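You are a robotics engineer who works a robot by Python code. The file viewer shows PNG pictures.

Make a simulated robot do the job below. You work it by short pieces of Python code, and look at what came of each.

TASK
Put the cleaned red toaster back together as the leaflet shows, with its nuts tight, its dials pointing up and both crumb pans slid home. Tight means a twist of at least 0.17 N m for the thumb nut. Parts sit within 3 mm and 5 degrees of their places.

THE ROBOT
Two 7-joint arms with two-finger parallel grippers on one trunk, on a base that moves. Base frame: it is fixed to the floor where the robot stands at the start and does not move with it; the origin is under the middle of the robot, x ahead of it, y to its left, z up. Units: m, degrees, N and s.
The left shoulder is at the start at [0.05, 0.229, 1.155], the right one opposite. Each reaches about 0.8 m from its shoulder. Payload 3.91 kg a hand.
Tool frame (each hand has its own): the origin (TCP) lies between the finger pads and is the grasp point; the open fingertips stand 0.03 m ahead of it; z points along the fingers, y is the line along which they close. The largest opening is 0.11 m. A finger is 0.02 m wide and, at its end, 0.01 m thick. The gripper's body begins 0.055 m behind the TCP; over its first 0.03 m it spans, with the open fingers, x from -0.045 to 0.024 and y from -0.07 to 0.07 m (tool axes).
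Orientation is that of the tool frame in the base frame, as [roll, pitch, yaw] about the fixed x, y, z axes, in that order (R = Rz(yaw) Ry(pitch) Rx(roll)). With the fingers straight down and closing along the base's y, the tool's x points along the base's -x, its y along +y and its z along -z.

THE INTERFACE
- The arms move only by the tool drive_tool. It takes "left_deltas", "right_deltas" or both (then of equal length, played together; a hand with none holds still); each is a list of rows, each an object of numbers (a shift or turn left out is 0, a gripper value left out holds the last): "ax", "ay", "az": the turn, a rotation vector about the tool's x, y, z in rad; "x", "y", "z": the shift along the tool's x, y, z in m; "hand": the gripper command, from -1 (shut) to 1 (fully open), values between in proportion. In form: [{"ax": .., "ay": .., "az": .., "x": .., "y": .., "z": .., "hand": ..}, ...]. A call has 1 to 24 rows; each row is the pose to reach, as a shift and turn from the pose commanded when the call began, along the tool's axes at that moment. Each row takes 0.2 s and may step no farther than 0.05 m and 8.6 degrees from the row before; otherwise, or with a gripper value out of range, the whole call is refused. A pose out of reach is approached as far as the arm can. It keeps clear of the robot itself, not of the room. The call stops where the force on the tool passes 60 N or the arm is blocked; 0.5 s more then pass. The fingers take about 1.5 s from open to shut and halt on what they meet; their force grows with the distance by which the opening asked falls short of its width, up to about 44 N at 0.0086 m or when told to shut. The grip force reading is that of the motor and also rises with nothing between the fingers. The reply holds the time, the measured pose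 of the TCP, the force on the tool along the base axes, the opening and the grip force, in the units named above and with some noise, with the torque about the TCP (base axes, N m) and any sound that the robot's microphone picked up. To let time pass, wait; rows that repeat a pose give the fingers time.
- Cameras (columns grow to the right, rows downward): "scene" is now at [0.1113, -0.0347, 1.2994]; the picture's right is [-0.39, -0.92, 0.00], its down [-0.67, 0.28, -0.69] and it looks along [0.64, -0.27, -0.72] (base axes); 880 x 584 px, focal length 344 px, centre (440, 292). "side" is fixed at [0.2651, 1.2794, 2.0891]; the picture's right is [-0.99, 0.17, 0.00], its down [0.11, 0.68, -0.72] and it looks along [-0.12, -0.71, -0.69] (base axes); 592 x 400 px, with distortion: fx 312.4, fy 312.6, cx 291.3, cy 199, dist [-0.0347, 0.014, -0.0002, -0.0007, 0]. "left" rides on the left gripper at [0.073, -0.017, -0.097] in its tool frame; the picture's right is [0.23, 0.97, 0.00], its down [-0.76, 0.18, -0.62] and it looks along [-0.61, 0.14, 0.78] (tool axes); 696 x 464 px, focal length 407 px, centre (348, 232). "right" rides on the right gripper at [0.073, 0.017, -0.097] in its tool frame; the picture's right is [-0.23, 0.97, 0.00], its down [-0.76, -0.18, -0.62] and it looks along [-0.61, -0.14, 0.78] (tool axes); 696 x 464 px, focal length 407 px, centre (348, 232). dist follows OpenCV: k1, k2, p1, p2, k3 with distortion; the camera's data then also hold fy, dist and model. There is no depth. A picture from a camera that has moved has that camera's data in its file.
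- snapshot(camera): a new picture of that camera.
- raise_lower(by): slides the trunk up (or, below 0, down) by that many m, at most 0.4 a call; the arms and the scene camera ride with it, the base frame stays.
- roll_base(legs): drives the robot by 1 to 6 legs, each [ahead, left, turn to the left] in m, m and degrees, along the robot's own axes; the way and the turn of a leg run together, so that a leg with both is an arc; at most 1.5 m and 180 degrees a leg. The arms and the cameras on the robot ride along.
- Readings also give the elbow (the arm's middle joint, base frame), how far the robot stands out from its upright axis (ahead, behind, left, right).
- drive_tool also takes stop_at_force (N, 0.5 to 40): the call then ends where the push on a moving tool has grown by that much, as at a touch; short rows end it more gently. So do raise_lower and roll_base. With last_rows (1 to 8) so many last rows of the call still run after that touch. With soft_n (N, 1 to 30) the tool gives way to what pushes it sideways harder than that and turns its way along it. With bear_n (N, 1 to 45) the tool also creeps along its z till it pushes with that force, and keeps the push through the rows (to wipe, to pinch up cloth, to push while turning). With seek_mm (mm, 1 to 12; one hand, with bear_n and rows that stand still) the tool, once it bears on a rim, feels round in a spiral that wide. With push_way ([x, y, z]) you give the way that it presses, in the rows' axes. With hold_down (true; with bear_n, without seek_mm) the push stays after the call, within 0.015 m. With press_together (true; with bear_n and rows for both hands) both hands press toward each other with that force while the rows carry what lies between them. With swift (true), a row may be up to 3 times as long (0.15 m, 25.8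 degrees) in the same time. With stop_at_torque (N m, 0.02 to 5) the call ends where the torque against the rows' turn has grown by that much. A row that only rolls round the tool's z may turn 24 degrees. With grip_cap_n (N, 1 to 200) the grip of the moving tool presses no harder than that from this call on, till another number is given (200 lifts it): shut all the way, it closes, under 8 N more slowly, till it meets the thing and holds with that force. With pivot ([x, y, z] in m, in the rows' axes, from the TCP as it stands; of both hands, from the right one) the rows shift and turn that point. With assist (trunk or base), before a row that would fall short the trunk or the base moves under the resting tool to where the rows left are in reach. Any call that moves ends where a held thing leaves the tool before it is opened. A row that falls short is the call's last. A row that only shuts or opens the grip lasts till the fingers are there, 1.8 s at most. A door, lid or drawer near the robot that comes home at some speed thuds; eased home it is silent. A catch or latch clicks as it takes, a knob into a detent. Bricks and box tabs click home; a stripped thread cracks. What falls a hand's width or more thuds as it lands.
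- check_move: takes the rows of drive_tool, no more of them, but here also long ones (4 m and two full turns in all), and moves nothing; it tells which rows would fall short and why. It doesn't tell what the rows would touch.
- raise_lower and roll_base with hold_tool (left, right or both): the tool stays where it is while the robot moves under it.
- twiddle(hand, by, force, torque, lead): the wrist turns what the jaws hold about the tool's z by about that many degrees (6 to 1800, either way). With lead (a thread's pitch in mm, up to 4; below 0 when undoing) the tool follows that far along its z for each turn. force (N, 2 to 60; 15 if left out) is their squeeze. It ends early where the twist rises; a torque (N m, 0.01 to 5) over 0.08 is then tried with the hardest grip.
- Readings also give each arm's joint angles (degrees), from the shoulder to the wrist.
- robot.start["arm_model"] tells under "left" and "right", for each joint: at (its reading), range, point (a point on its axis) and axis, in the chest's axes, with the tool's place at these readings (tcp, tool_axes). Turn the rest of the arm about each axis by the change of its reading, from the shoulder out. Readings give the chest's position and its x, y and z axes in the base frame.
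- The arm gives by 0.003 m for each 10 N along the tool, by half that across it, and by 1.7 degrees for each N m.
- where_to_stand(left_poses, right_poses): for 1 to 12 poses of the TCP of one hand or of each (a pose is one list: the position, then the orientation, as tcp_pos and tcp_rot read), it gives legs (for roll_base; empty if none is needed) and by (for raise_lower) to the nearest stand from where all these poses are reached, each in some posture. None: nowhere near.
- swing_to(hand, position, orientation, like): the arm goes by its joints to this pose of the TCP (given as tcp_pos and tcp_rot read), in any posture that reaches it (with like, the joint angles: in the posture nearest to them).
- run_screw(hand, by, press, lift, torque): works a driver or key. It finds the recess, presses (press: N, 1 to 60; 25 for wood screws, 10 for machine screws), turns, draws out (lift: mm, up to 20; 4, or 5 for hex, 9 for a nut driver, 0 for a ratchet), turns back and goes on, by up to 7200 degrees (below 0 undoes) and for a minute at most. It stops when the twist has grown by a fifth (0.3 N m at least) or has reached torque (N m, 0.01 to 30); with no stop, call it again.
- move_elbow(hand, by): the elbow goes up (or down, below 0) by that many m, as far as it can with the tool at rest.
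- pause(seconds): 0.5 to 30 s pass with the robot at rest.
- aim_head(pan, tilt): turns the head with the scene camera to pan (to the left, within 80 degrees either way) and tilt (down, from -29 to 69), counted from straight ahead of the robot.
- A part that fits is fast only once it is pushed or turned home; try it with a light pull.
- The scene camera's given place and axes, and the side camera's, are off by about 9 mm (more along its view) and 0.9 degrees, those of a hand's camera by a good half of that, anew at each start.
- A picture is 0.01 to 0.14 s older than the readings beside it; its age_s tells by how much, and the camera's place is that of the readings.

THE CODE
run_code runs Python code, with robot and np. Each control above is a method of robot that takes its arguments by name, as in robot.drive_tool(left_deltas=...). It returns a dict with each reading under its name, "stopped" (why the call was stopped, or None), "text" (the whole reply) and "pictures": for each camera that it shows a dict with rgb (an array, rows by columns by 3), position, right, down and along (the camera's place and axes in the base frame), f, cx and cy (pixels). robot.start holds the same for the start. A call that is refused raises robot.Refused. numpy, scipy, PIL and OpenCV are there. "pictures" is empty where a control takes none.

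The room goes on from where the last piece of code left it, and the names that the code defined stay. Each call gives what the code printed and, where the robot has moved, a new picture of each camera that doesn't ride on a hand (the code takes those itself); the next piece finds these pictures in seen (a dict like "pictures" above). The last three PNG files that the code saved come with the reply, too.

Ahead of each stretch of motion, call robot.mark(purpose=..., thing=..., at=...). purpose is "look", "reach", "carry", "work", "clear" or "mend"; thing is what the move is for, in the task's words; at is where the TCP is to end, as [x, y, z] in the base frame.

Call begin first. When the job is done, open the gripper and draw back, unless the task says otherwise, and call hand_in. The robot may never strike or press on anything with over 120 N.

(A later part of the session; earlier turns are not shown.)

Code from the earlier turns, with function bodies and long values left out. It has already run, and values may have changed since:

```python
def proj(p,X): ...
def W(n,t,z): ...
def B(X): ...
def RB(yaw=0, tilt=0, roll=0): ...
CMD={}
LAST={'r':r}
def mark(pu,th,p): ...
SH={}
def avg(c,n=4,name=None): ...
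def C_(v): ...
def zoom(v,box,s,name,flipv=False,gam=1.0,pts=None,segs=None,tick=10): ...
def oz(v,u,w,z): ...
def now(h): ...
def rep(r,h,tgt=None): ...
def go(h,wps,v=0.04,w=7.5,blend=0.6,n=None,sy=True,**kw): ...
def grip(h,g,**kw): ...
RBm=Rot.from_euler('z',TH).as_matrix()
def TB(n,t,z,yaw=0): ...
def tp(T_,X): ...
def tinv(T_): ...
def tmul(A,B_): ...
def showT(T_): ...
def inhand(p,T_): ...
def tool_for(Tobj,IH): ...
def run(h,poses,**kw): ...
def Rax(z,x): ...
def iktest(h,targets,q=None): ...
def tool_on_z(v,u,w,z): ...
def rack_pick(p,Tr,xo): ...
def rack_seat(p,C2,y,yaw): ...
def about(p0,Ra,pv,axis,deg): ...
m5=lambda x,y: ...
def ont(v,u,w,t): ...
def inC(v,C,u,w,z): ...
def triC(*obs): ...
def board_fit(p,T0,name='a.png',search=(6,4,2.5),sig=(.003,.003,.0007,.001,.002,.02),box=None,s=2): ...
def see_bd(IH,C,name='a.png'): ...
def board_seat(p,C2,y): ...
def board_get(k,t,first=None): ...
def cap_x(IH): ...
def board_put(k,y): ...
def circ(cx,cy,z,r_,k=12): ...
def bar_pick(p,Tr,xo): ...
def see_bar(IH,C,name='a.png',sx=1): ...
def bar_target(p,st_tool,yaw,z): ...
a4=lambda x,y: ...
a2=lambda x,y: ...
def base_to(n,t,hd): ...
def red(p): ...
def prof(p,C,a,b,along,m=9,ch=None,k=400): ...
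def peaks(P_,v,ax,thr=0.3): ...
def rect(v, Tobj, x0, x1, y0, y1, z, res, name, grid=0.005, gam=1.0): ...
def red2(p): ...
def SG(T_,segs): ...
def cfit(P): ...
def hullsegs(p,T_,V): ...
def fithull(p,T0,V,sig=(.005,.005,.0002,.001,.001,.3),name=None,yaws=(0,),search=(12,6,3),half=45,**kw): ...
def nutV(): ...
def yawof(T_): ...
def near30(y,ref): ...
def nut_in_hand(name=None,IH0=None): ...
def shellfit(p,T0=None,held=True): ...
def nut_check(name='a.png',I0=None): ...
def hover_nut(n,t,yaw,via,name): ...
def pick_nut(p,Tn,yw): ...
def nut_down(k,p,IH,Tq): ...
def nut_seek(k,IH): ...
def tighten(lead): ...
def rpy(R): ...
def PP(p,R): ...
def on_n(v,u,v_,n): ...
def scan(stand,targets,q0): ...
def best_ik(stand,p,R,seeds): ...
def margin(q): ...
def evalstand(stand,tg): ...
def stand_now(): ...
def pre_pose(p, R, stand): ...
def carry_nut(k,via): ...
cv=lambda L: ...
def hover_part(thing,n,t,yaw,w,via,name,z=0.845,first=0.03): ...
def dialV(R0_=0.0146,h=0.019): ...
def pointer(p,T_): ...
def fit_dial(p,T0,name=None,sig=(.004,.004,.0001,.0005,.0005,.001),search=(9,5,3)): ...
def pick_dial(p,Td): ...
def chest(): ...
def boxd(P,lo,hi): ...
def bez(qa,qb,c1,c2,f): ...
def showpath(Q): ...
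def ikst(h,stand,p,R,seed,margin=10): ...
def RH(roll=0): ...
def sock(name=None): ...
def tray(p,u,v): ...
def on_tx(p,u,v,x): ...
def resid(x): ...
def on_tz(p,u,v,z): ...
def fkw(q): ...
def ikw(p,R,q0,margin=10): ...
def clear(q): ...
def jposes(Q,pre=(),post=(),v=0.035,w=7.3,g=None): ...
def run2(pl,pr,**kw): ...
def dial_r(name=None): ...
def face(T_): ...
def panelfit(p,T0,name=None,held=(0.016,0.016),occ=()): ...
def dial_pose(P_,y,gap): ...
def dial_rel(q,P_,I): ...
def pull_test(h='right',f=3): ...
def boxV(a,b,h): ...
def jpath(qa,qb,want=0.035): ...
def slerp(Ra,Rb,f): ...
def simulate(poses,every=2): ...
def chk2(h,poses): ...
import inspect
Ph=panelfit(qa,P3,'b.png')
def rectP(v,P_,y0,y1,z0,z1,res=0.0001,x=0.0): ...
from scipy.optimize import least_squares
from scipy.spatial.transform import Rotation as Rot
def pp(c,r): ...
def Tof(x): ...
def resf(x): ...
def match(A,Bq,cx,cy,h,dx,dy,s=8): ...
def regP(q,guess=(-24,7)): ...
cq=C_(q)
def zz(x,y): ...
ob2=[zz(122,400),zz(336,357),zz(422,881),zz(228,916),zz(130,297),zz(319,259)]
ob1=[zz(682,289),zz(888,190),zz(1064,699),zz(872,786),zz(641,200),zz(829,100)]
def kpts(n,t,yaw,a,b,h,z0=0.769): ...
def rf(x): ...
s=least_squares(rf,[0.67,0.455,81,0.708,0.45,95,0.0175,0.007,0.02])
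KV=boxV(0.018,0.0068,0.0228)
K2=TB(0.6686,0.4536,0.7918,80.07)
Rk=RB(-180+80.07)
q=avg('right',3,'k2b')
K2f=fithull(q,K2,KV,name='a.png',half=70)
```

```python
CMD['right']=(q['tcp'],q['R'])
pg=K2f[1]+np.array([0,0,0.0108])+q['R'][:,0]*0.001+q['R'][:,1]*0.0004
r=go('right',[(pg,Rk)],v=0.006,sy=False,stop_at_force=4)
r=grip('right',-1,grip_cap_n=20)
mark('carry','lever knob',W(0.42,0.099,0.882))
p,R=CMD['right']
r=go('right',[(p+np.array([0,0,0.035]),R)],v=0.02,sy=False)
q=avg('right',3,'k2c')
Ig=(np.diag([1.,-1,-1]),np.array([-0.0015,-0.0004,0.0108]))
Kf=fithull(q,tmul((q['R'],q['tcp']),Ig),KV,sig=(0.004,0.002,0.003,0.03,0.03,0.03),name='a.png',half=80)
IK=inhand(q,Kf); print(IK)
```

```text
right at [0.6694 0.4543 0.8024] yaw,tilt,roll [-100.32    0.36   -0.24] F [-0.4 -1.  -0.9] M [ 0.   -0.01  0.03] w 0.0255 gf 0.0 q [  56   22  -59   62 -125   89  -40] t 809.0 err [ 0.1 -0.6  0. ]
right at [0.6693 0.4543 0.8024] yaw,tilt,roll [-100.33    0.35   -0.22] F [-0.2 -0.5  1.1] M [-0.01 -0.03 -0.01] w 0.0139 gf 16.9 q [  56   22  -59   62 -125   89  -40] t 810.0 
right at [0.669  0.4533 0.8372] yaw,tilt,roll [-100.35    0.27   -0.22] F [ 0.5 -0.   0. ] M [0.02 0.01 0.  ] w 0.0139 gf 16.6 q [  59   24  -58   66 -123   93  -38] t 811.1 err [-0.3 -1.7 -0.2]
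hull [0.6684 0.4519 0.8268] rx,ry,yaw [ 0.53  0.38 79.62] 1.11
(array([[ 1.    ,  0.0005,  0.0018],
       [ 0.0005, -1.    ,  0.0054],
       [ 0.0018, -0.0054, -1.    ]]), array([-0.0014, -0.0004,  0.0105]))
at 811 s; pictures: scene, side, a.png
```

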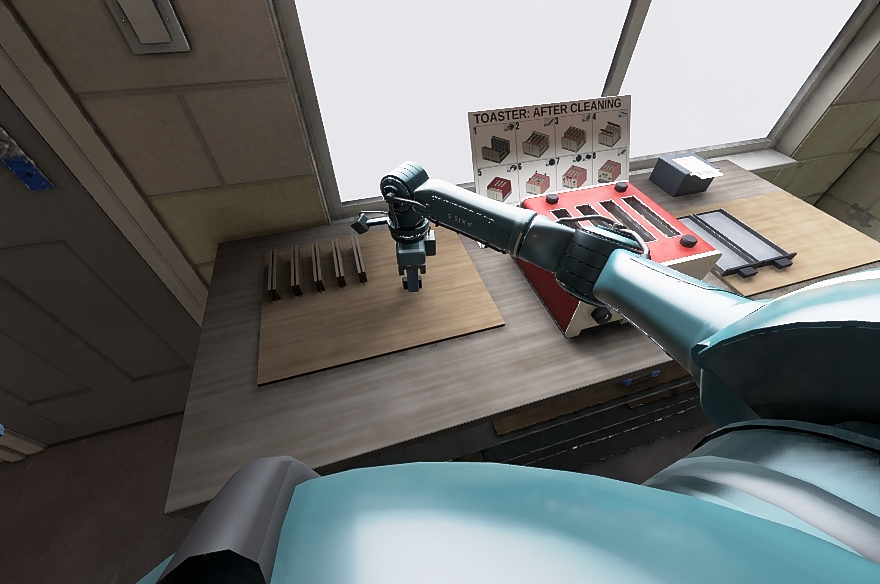

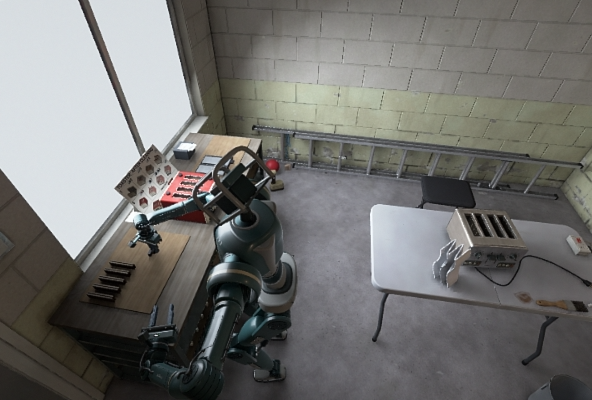

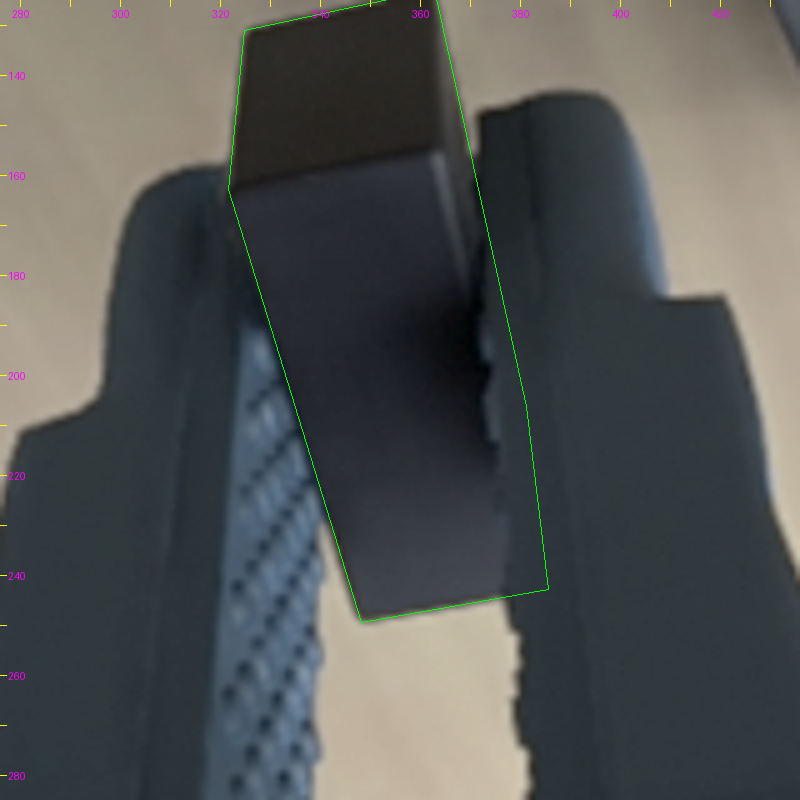

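```python
RKP=np.array([[0,0,-1.],[-1,0,0],[0,1,0]])
def knob_pose(P_,y,gap,z=0.0442): return (P_[0]@RKP, tp(P_,np.array([-gap-0.0228,y,z])))
def knob_rel(q,P_,I):
    K=tmul((q['R'],q['tcp']),I); L=tmul(tinv(P_),K); b=tp(L,np.array([0,0,-0.0228]))
    rv=np.degrees(Rot.from_matrix(L[0]@RKP.T).as_rotvec())
    print('knob gap %.4f y %.4f z %.4f'%(-b[0],b[1],b[2]),'rot',np.round(rv,1)); return b
IK2=(np.diag([1.,-1,-1]),IK[1])
Pn=TB(0.4865,0.0725,0.838,0.7)
tg=tool_for(knob_pose(Pn,0.027,0.048),IK2); print(B(tg[0]),np.round(RBm.T@tg[1],2))
qn=np.array(LAST['r']['right_joint angles'])
p0,R0_=now('right')
qa=ikw(p0,R0_,qn)[0]
qb=ikw(tg[0],tg[1],np.array([-44,14,45,108,-37,25,-17.]))[0]; print(qa,qb)
Q=jpath(qa,qb,0.035); showpath(Q)
poses=jposes(Q); print(len(poses)); chk2('right',poses)
```

```text
[0.4049 0.0971 0.8818] [[ 0.01  0.    1.  ]
 [-1.    0.    0.01]
 [ 0.   -1.    0.  ]]
[  58.7704   24.1885  -58.3714   66.3319 -122.7814   93.5077  -37.9545] [-47.6227   8.9162  45.491  111.6434 -36.1421  30.93   -18.9055]
0.0 [0.669 0.453 0.837] z [-0. -0. -1.] q [  59.   24.  -58.   66. -123.   94.  -38.] clr [ 0.05  -0.013  0.226]
0.1 [0.635 0.489 0.86 ] z [-0.05  0.34 -0.94] q [  48.   26.  -42.   78. -115.   92.  -34.] clr [0.031 0.012 0.216]
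0.2 [0.587 0.521 0.882] z [-0.11  0.65 -0.75] q [  35.   25.  -27.   88. -106.   90.  -30.] clr [0.055 0.04  0.187]
0.3 [0.536 0.532 0.905] z [-0.13  0.88 -0.46] q [ 20.  20. -13.  98. -96.  87. -27.] clr [0.06  0.071 0.143]
0.4 [0.493 0.516 0.923] z [-0.05  0.99 -0.14] q [  4.  15.  -0. 107. -86.  83. -24.] clr [0.063 0.066 0.092]
0.5 [0.46  0.475 0.933] z [0.16 0.98 0.11] q [-11.   9.  11. 114. -75.  78. -21.] clr [0.036 0.052 0.052]
0.6 [0.434 0.416 0.932] z [0.42 0.87 0.24] q [-26.   4.  21. 119. -65.  71. -19.] clr [0.053 0.039 0.035]
0.7 [0.411 0.346 0.922] z [0.68 0.69 0.25] q [-37.   0.  29. 121. -55.  63. -18.] clr [0.045 0.035 0.04 ]
0.8 [0.393 0.27  0.908] z [0.86 0.47 0.17] q [-46.  -1.  36. 121. -47.  54. -18.] clr [0.067 0.05  0.055]
0.9 [0.387 0.188 0.892] z [0.97 0.24 0.07] q [-49.   2.  42. 118. -41.  43. -18.] clr [0.029 0.058 0.076]
1.0 [0.405 0.097 0.882] z [ 1.    0.01 -0.  ] q [-48.   9.  45. 112. -36.  31. -19.] clr [0.01  0.042 0.105]
31
check: every row is in reach
at 811 s; pictures: scene, side
```

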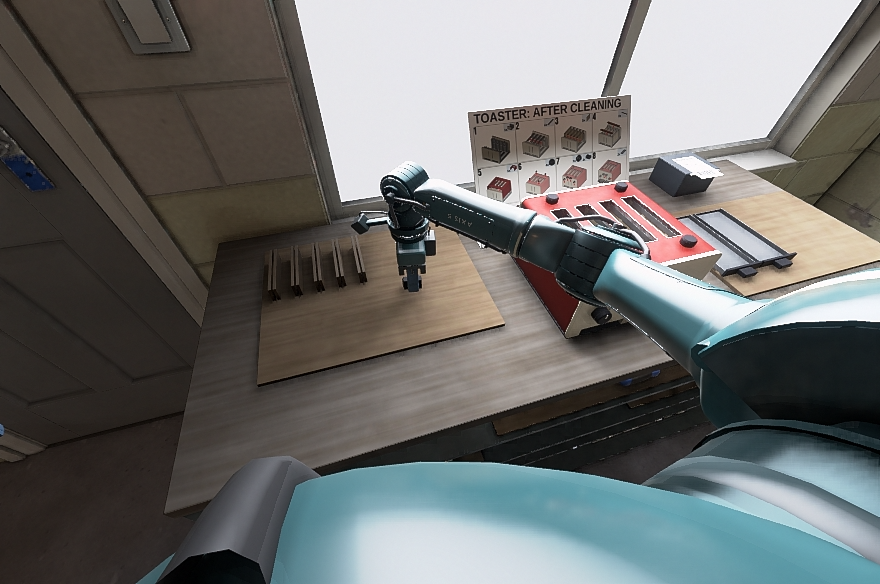

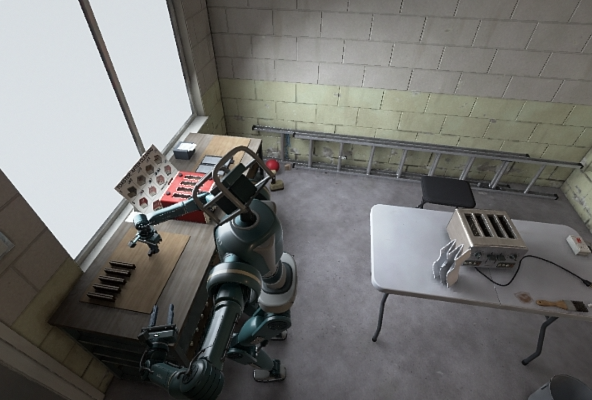

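```python
r=run('right',poses)
q=avg('right',3,'k2d')
Kf=fithull(q,tmul((q['R'],q['tcp']),IK2),KV,sig=(0.002,0.002,0.002,0.02,0.02,0.02),name='b.png',half=80)
print(inhand(q,Kf))
P=panelfit(q,Pn,'a.png'); knob_rel(q,P,IK2)
```

```text
right at [0.4012 0.0981 0.8839] yaw,tilt,roll [ 90.51  -0.12 -89.94] F [ 0.4 -0.4  0.3] M [-0.   -0.02  0.  ] w 0.0139 gf 16.2 q [-49   9  44 112 -32  30 -22] t 818.0 err [-3.7  1.   2.1]
hull [0.4117 0.1    0.8841] rx,ry,yaw [ 89.11  -0.42 -91.3 ] 0.88
(array([[ 0.9995, -0.0047, -0.0316],
       [-0.0052, -0.9999, -0.0145],
       [-0.0315,  0.0146, -0.9994]]), array([-0.0018, -0.0002,  0.0106]))
fit [0.4874 0.0724 0.8404] rx,ry,yaw [-0.2   0.09  0.04] n 197 med px 0.13 sd [0.14 0.06 0.07]
knob gap 0.0530 y 0.0273 z 0.0439 rot [ 0.1 -0.   0.5]
at 818 s; pictures: scene, side, b.png, a.png
```

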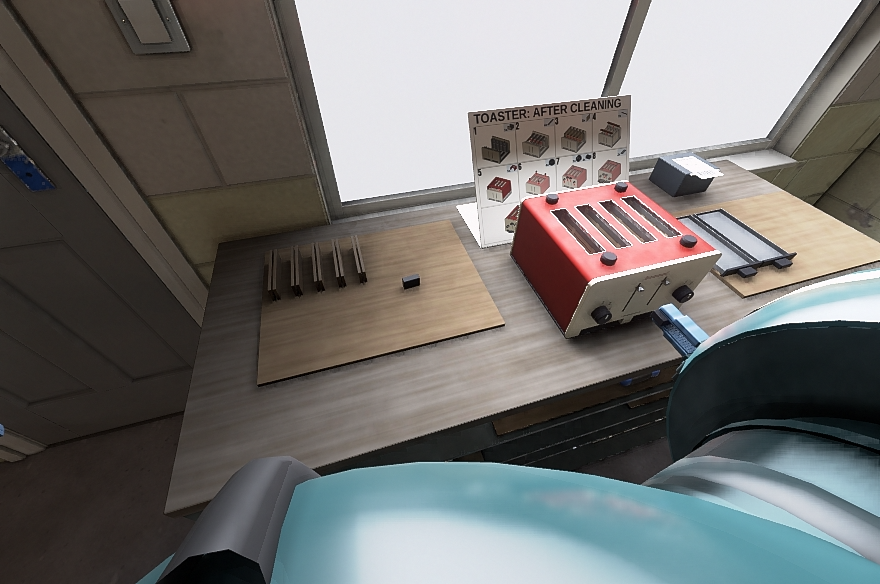

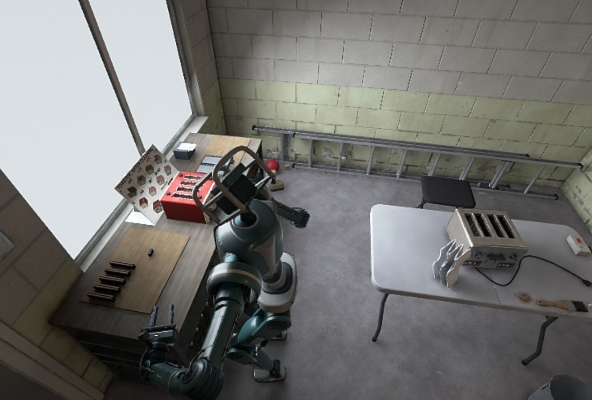

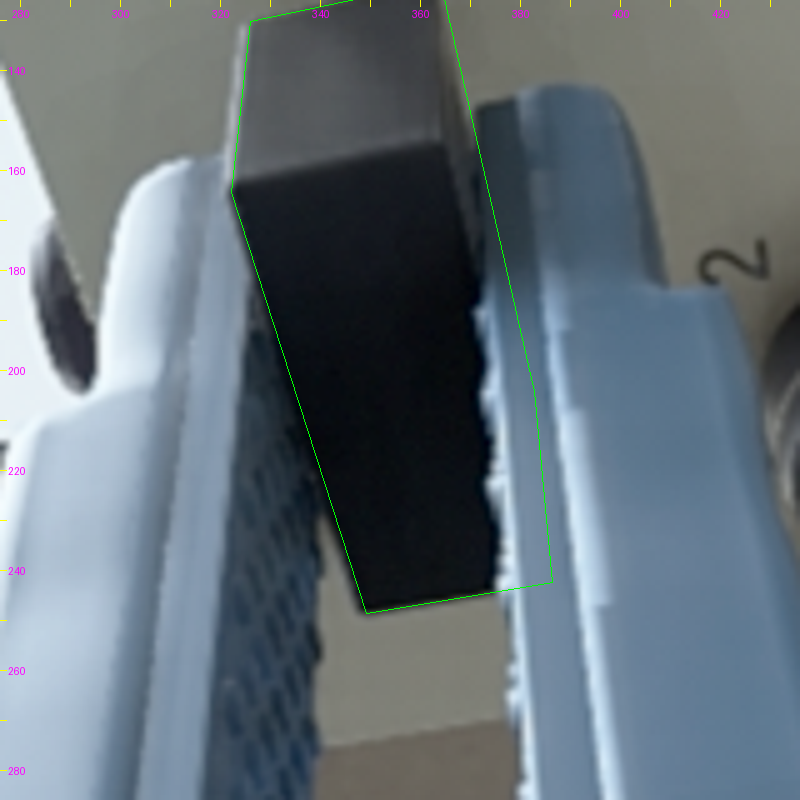

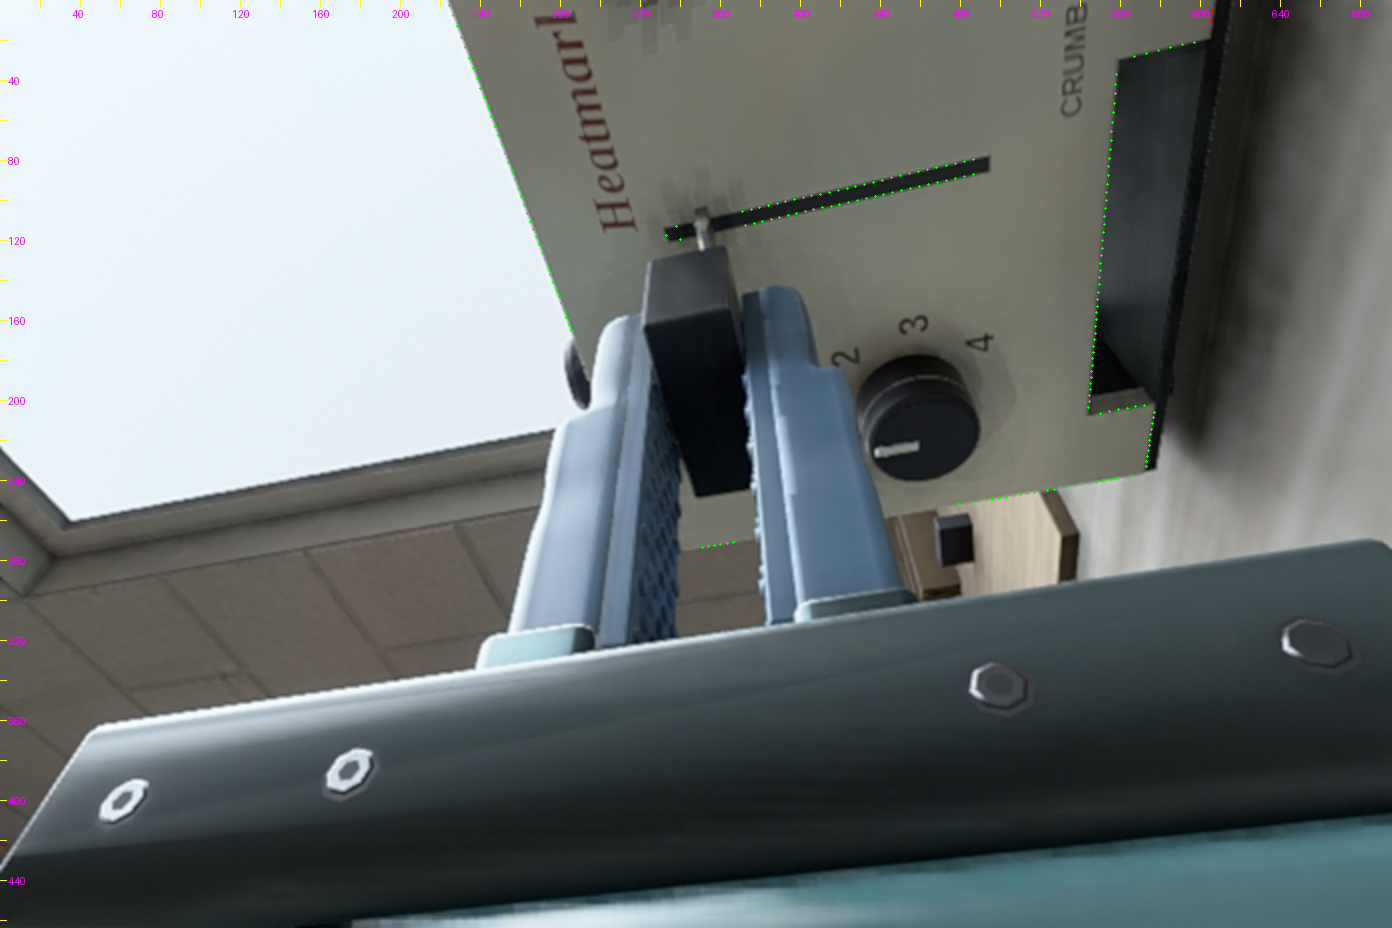

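```python
pts=[tp(P,np.array([x,0.027+dy,0.0442+dz])) for x in (0,-0.011) for dy in (-0.005,0.005) for dz in (-0.0015,0.0015)]
zoom(q,(325,90,380,135),16,'a.png',pts=pts,gam=0.8)
qh=q; Ph2=P
```

```text
at 818 s; pictures: a.png
```

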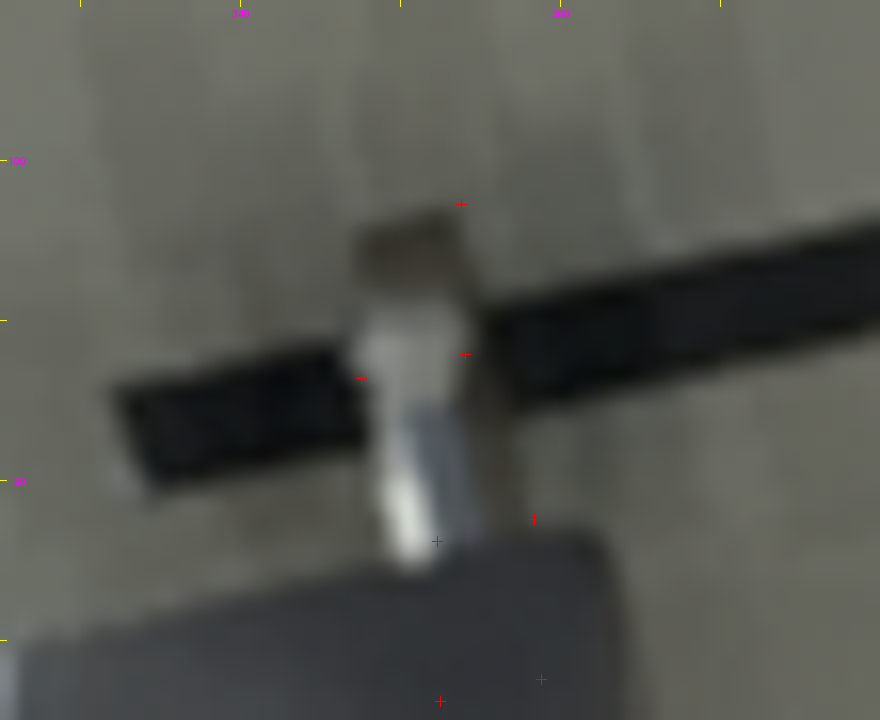

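```python
CMD['right']=(q['tcp'],q['R'])
tg=tool_for(knob_pose(P,0.027,0.0155),IK2)
r=go('right',[tg],v=0.02,sy=False,stop_at_force=3)
q=avg('right',3,'k2e')
P=panelfit(q,P,'a.png'); knob_rel(q,P,IK2)
```

```text
right at [0.4396 0.0971 0.8843] yaw,tilt,roll [ 90.14  -0.08 -89.99] F [ 0.3 -0.1  0.9] M [0.02 0.01 0.01] w 0.0139 gf 16.4 q [-45  14  41 111 -34  24 -21] t 820.0 err [ 1.  -1.1  0.1]
fit [0.4881 0.0721 0.8401] rx,ry,yaw [-0.1   0.16  0.03] n 129 med px 0.13 sd [0.1  0.05 0.1 ]
knob gap 0.0153 y 0.0264 z 0.0445 rot [ 0.  -0.2  0.1]
at 820 s; pictures: scene, side, a.png
```

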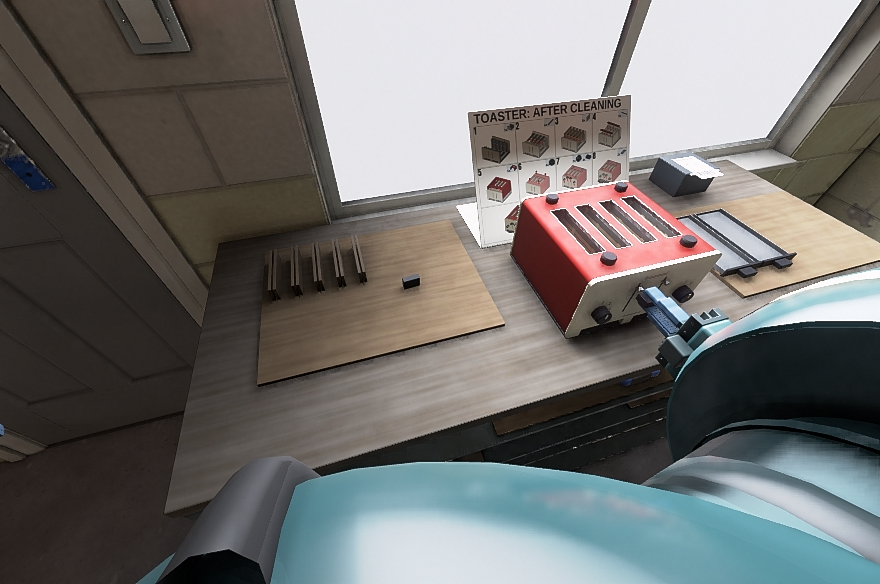

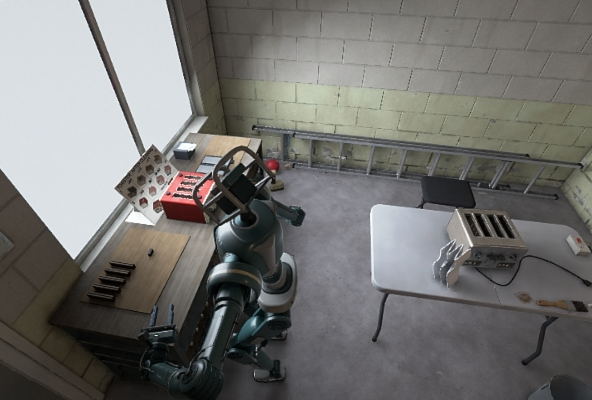

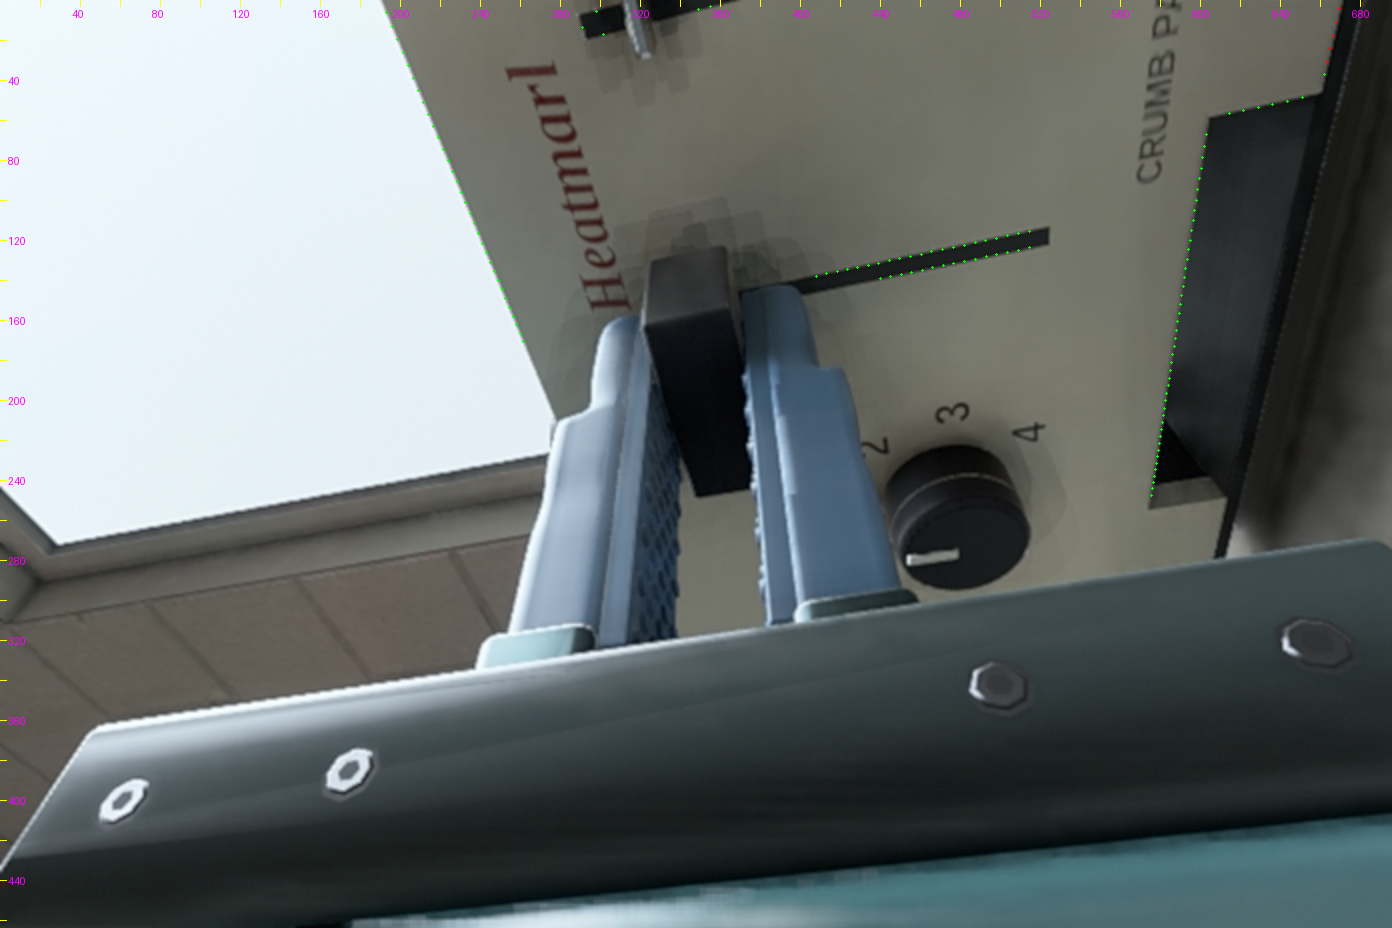

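```python
CMD['right']=(q['tcp'],q['R'])
tg1=tool_for(knob_pose(P,0.027,0.013),IK2); tg2=tool_for(knob_pose(P,0.027,-0.0005),IK2)
mark('work','lever knob',tg2[0])
r=go('right',[tg1,tg2],v=0.003,sy=False,stop_at_force=5)
q=avg('right',3,'k2f')
P=panelfit(q,P,'a.png'); knob_rel(q,P,IK2)
```

```text
right at [0.4456 0.0975 0.8831] yaw,tilt,roll [ 90.13  -0.15 -89.99] F [-1.9  0.6 -1. ] M [-0.02 -0.02 -0.01] w 0.0139 gf 16.8 q [-44  15  41 110 -34  24 -21] t 821.5 err [-9.8 -0.3 -0.9]
  > stopped in row 5 (right hand): the force on the tool changed by as much as was asked; the commanded pose now lies on the row's line, as far along as the tool got
fit [0.488  0.0724 0.8389] rx,ry,yaw [-0.18  0.13 -0.05] n 123 med px 0.19 sd [0.09 0.05 0.11]
knob gap 0.0093 y 0.0263 z 0.0446 rot [ 0.  -0.1  0.2]
at 821 s; pictures: scene, side, a.png
```

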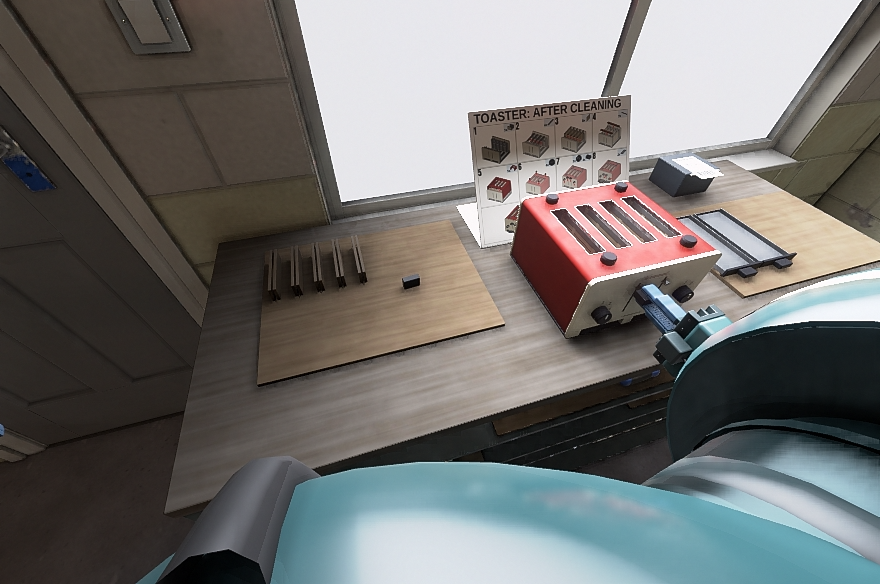

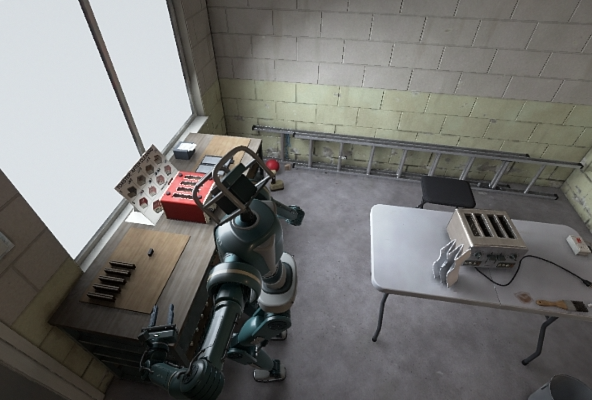

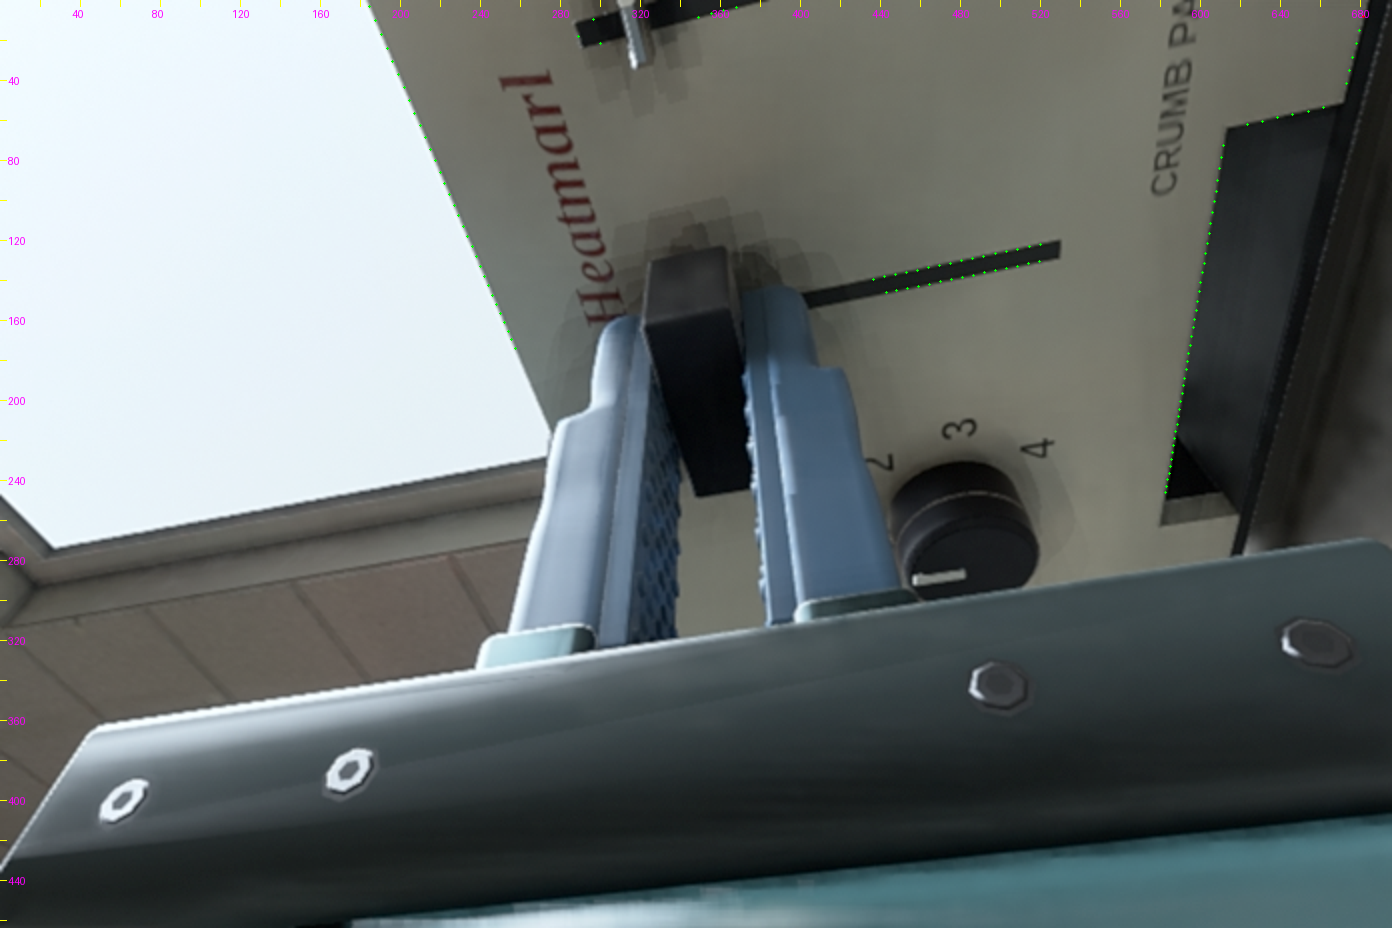

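```python
rows=[{'x':-0.0006,'y':0.0003,'z':z} for z in (0.0,0.0015,0.003,0.0045,0.006,0.008,0.010,0.011)]
r=robot.drive_tool(right_deltas=rows,stop_at_force=9); LAST['r']=r; rep(r,'right')
q=avg('right',3,'k2g')
P=panelfit(q,P,'a.png'); knob_rel(q,P,IK2)
```

```text
right at [0.4456 0.0975 0.8828] yaw,tilt,roll [ 90.19  -0.14 -90.01] F [-4.6  1.5  0.6] M [-0.   -0.02 -0.01] w 0.0139 gf 16.6 q [-44  15  41 110 -34  24 -21] t 822.9 
  > stopped in row 5 (right hand): the force on the tool changed by as much as was asked; the commanded pose now lies on the row's line, as far along as the tool got
fit [0.488  0.0724 0.839 ] rx,ry,yaw [-0.2   0.14 -0.01] n 122 med px 0.16 sd [0.09 0.05 0.1 ]
knob gap 0.0092 y 0.0264 z 0.0443 rot [ 0.1 -0.1  0.2]
at 823 s; pictures: scene, side, a.png
```

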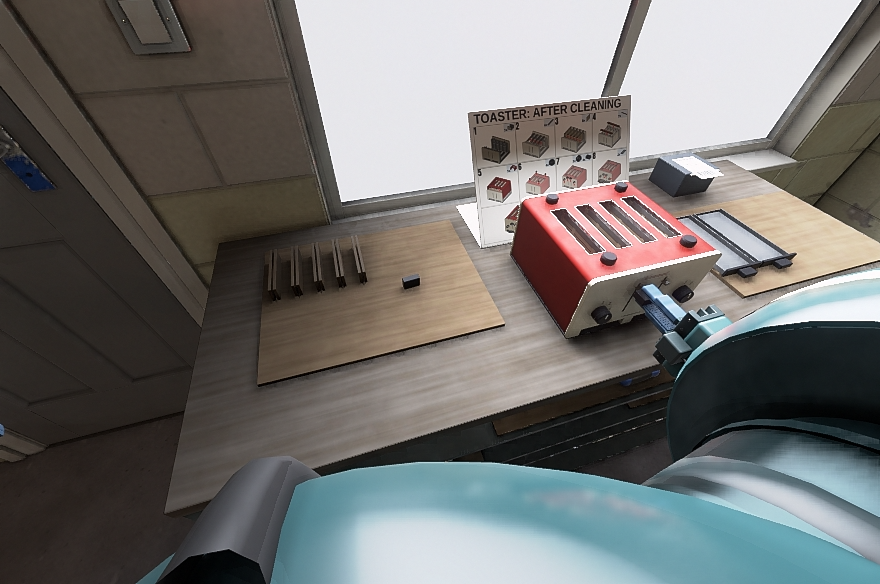

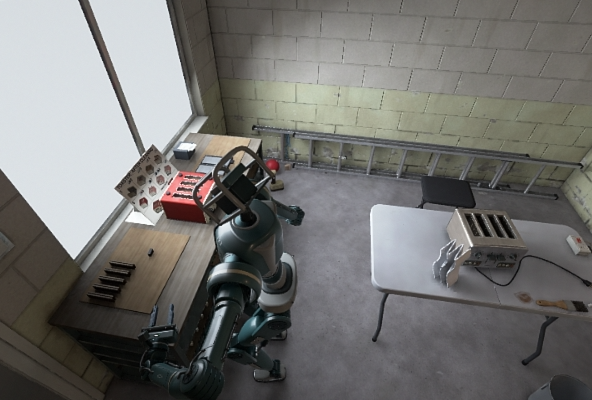

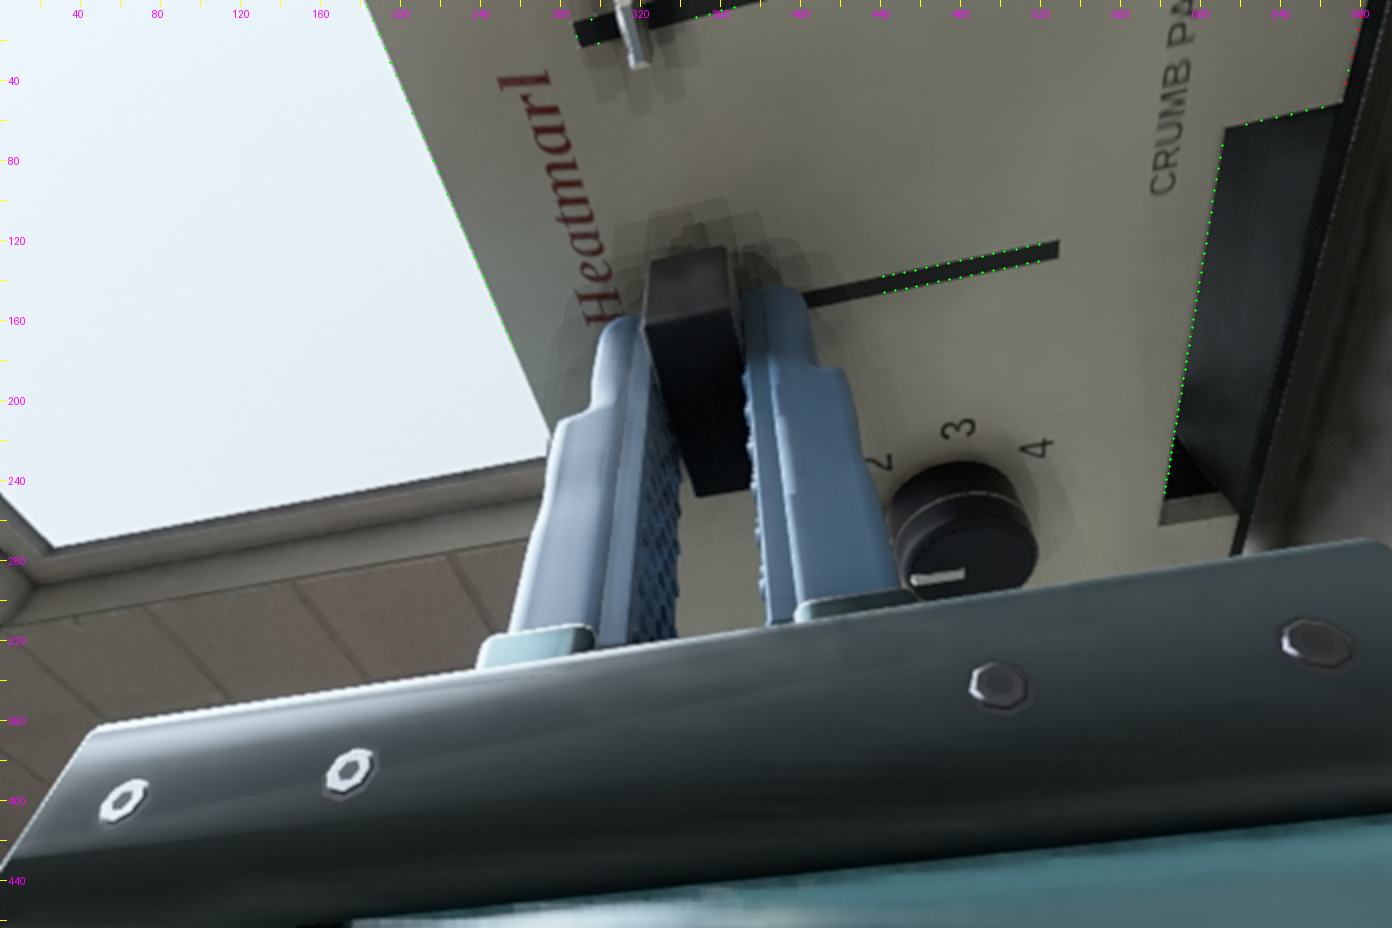

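```python
def stubpts(P_,y,L=0.011): return [tp(P_,np.array([x,y+dy,0.0442+dz])) for x in (0,-L) for dy in (-0.005,0.005) for dz in (-0.0015,0.0015)]
zoom(q,(295,0,345,45),16,'a.png',pts=stubpts(P,-0.027),gam=0.8)
qa_=SH['r_d2a.png']
zoom(qa_,(300,270,345,315),16,'b.png',pts=stubpts(Ph,-0.027),gam=0.8)
sc=avg('scene',4,'sck')
zoom(sc,(620,265,690,320),14,'c.png',gam=0.7)
print(LAST['r']['right_force'])
```

```text
[-3.8, 2.9, 0.6]
at 823 s; pictures: a.png, b.png, c.png
```

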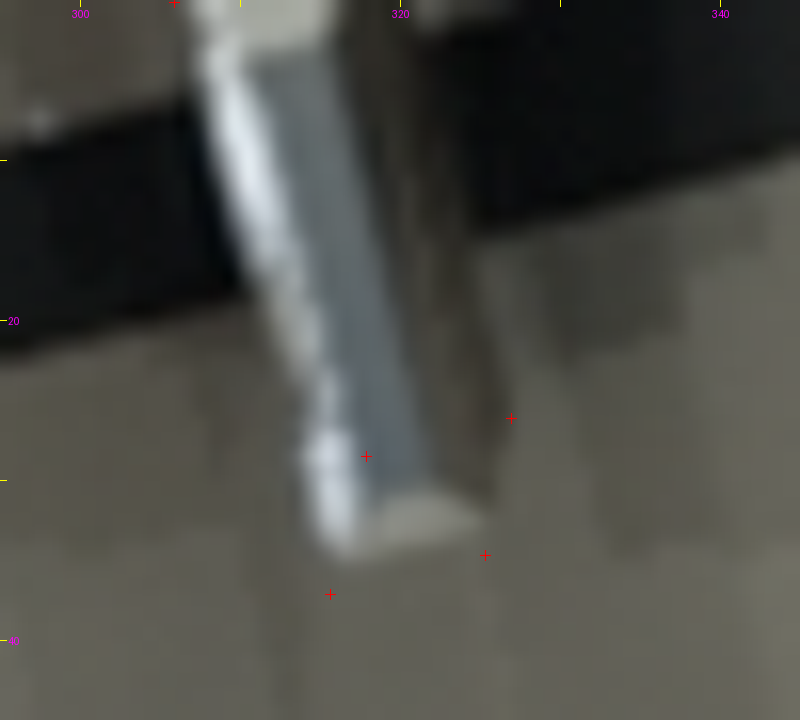

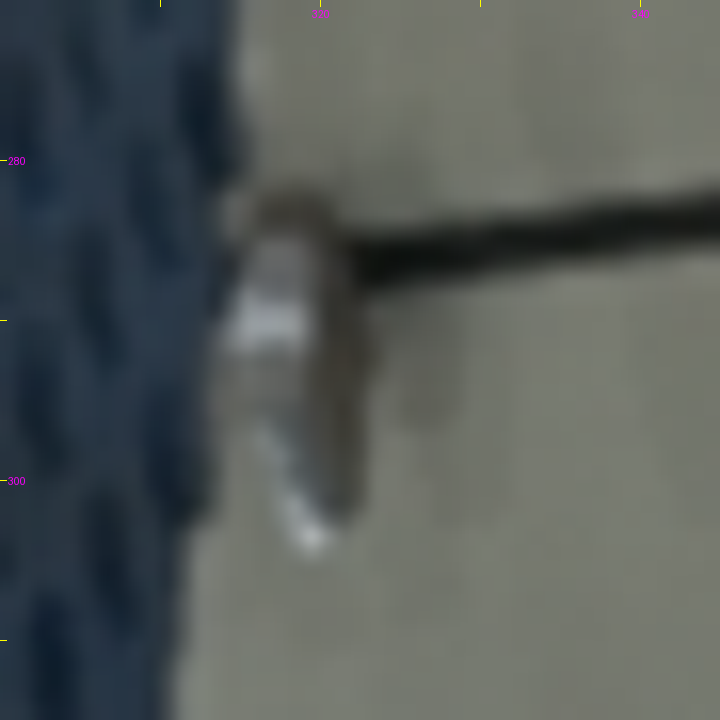

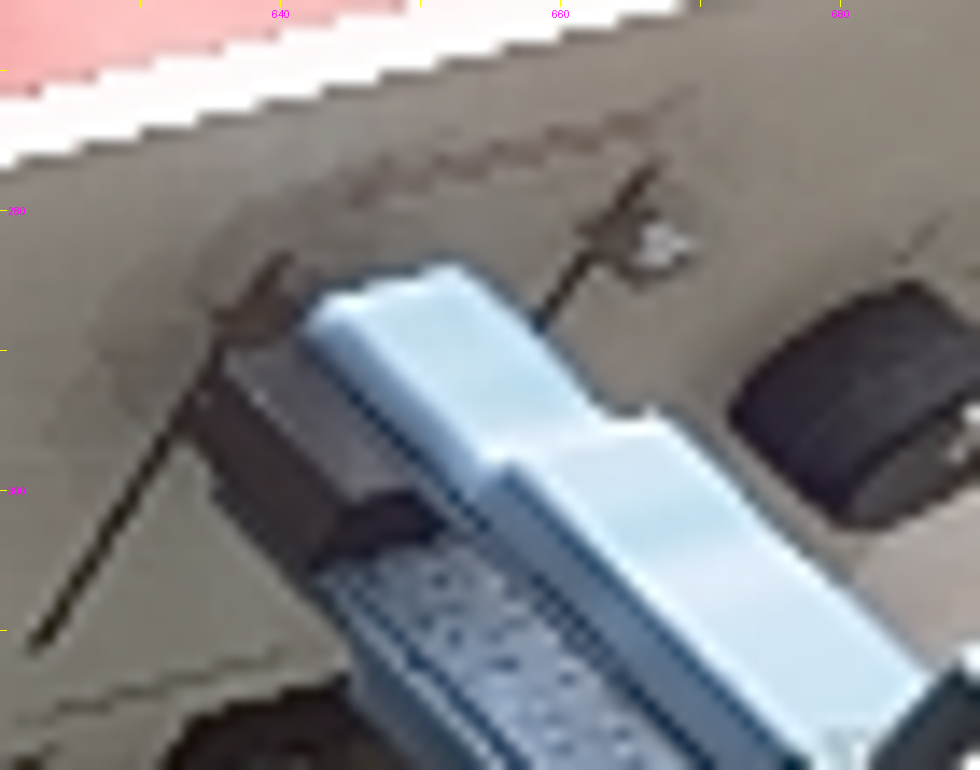

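```python
r=robot.drive_tool(right_deltas=[{},{}],bear_n=10,seek_mm=3); LAST['r']=r; rep(r,'right')
print(r['text'][:300])
q=avg('right',3,'k2h')
P=panelfit(q,P,'a.png'); knob_rel(q,P,IK2)
```

```text
right at [0.4557 0.0999 0.8826] yaw,tilt,roll [ 90.1   -0.15 -90.07] F [-4.2  0.1  2.8] M [-0.   -0.08  0.02] w 0.0139 gf 16.5 q [-43  16  40 110 -34  22 -21] t 827.5 
  > the right tool went since the first touch: [0.0103, -0.0015, -0.0001]
  > heard: snap
  > stopped in row 2 (right hand): it sank and bears again, or is held from two sides; the commanded pose is now the measured one
clock: 827.5
left_tcp_pos: [0.6252, 0.6913, 1.041]
left_tcp_rot: [100.0, -89.9, -11.7]
left_force: [-0.6, -1.2, 0.0]
left_mean force: [0.19, -0.08, -0.05]
left_moment: [0.04, -0.01, -0.01]
left_grip_width: 0.0444
left_finger_force: 0.1
left_joint angles: [-4.6, 106.2, -33.2, 119.5, 21.5, 63.5, -136.
fit [0.4878 0.0728 0.8387] rx,ry,yaw [-0.15 -0.02  0.02] n 114 med px 0.15 sd [0.09 0.05 0.11]
knob gap -0.0012 y 0.0284 z 0.0444 rot [ 0.  -0.   0.1]
at 828 s; pictures: scene, side, a.png
```

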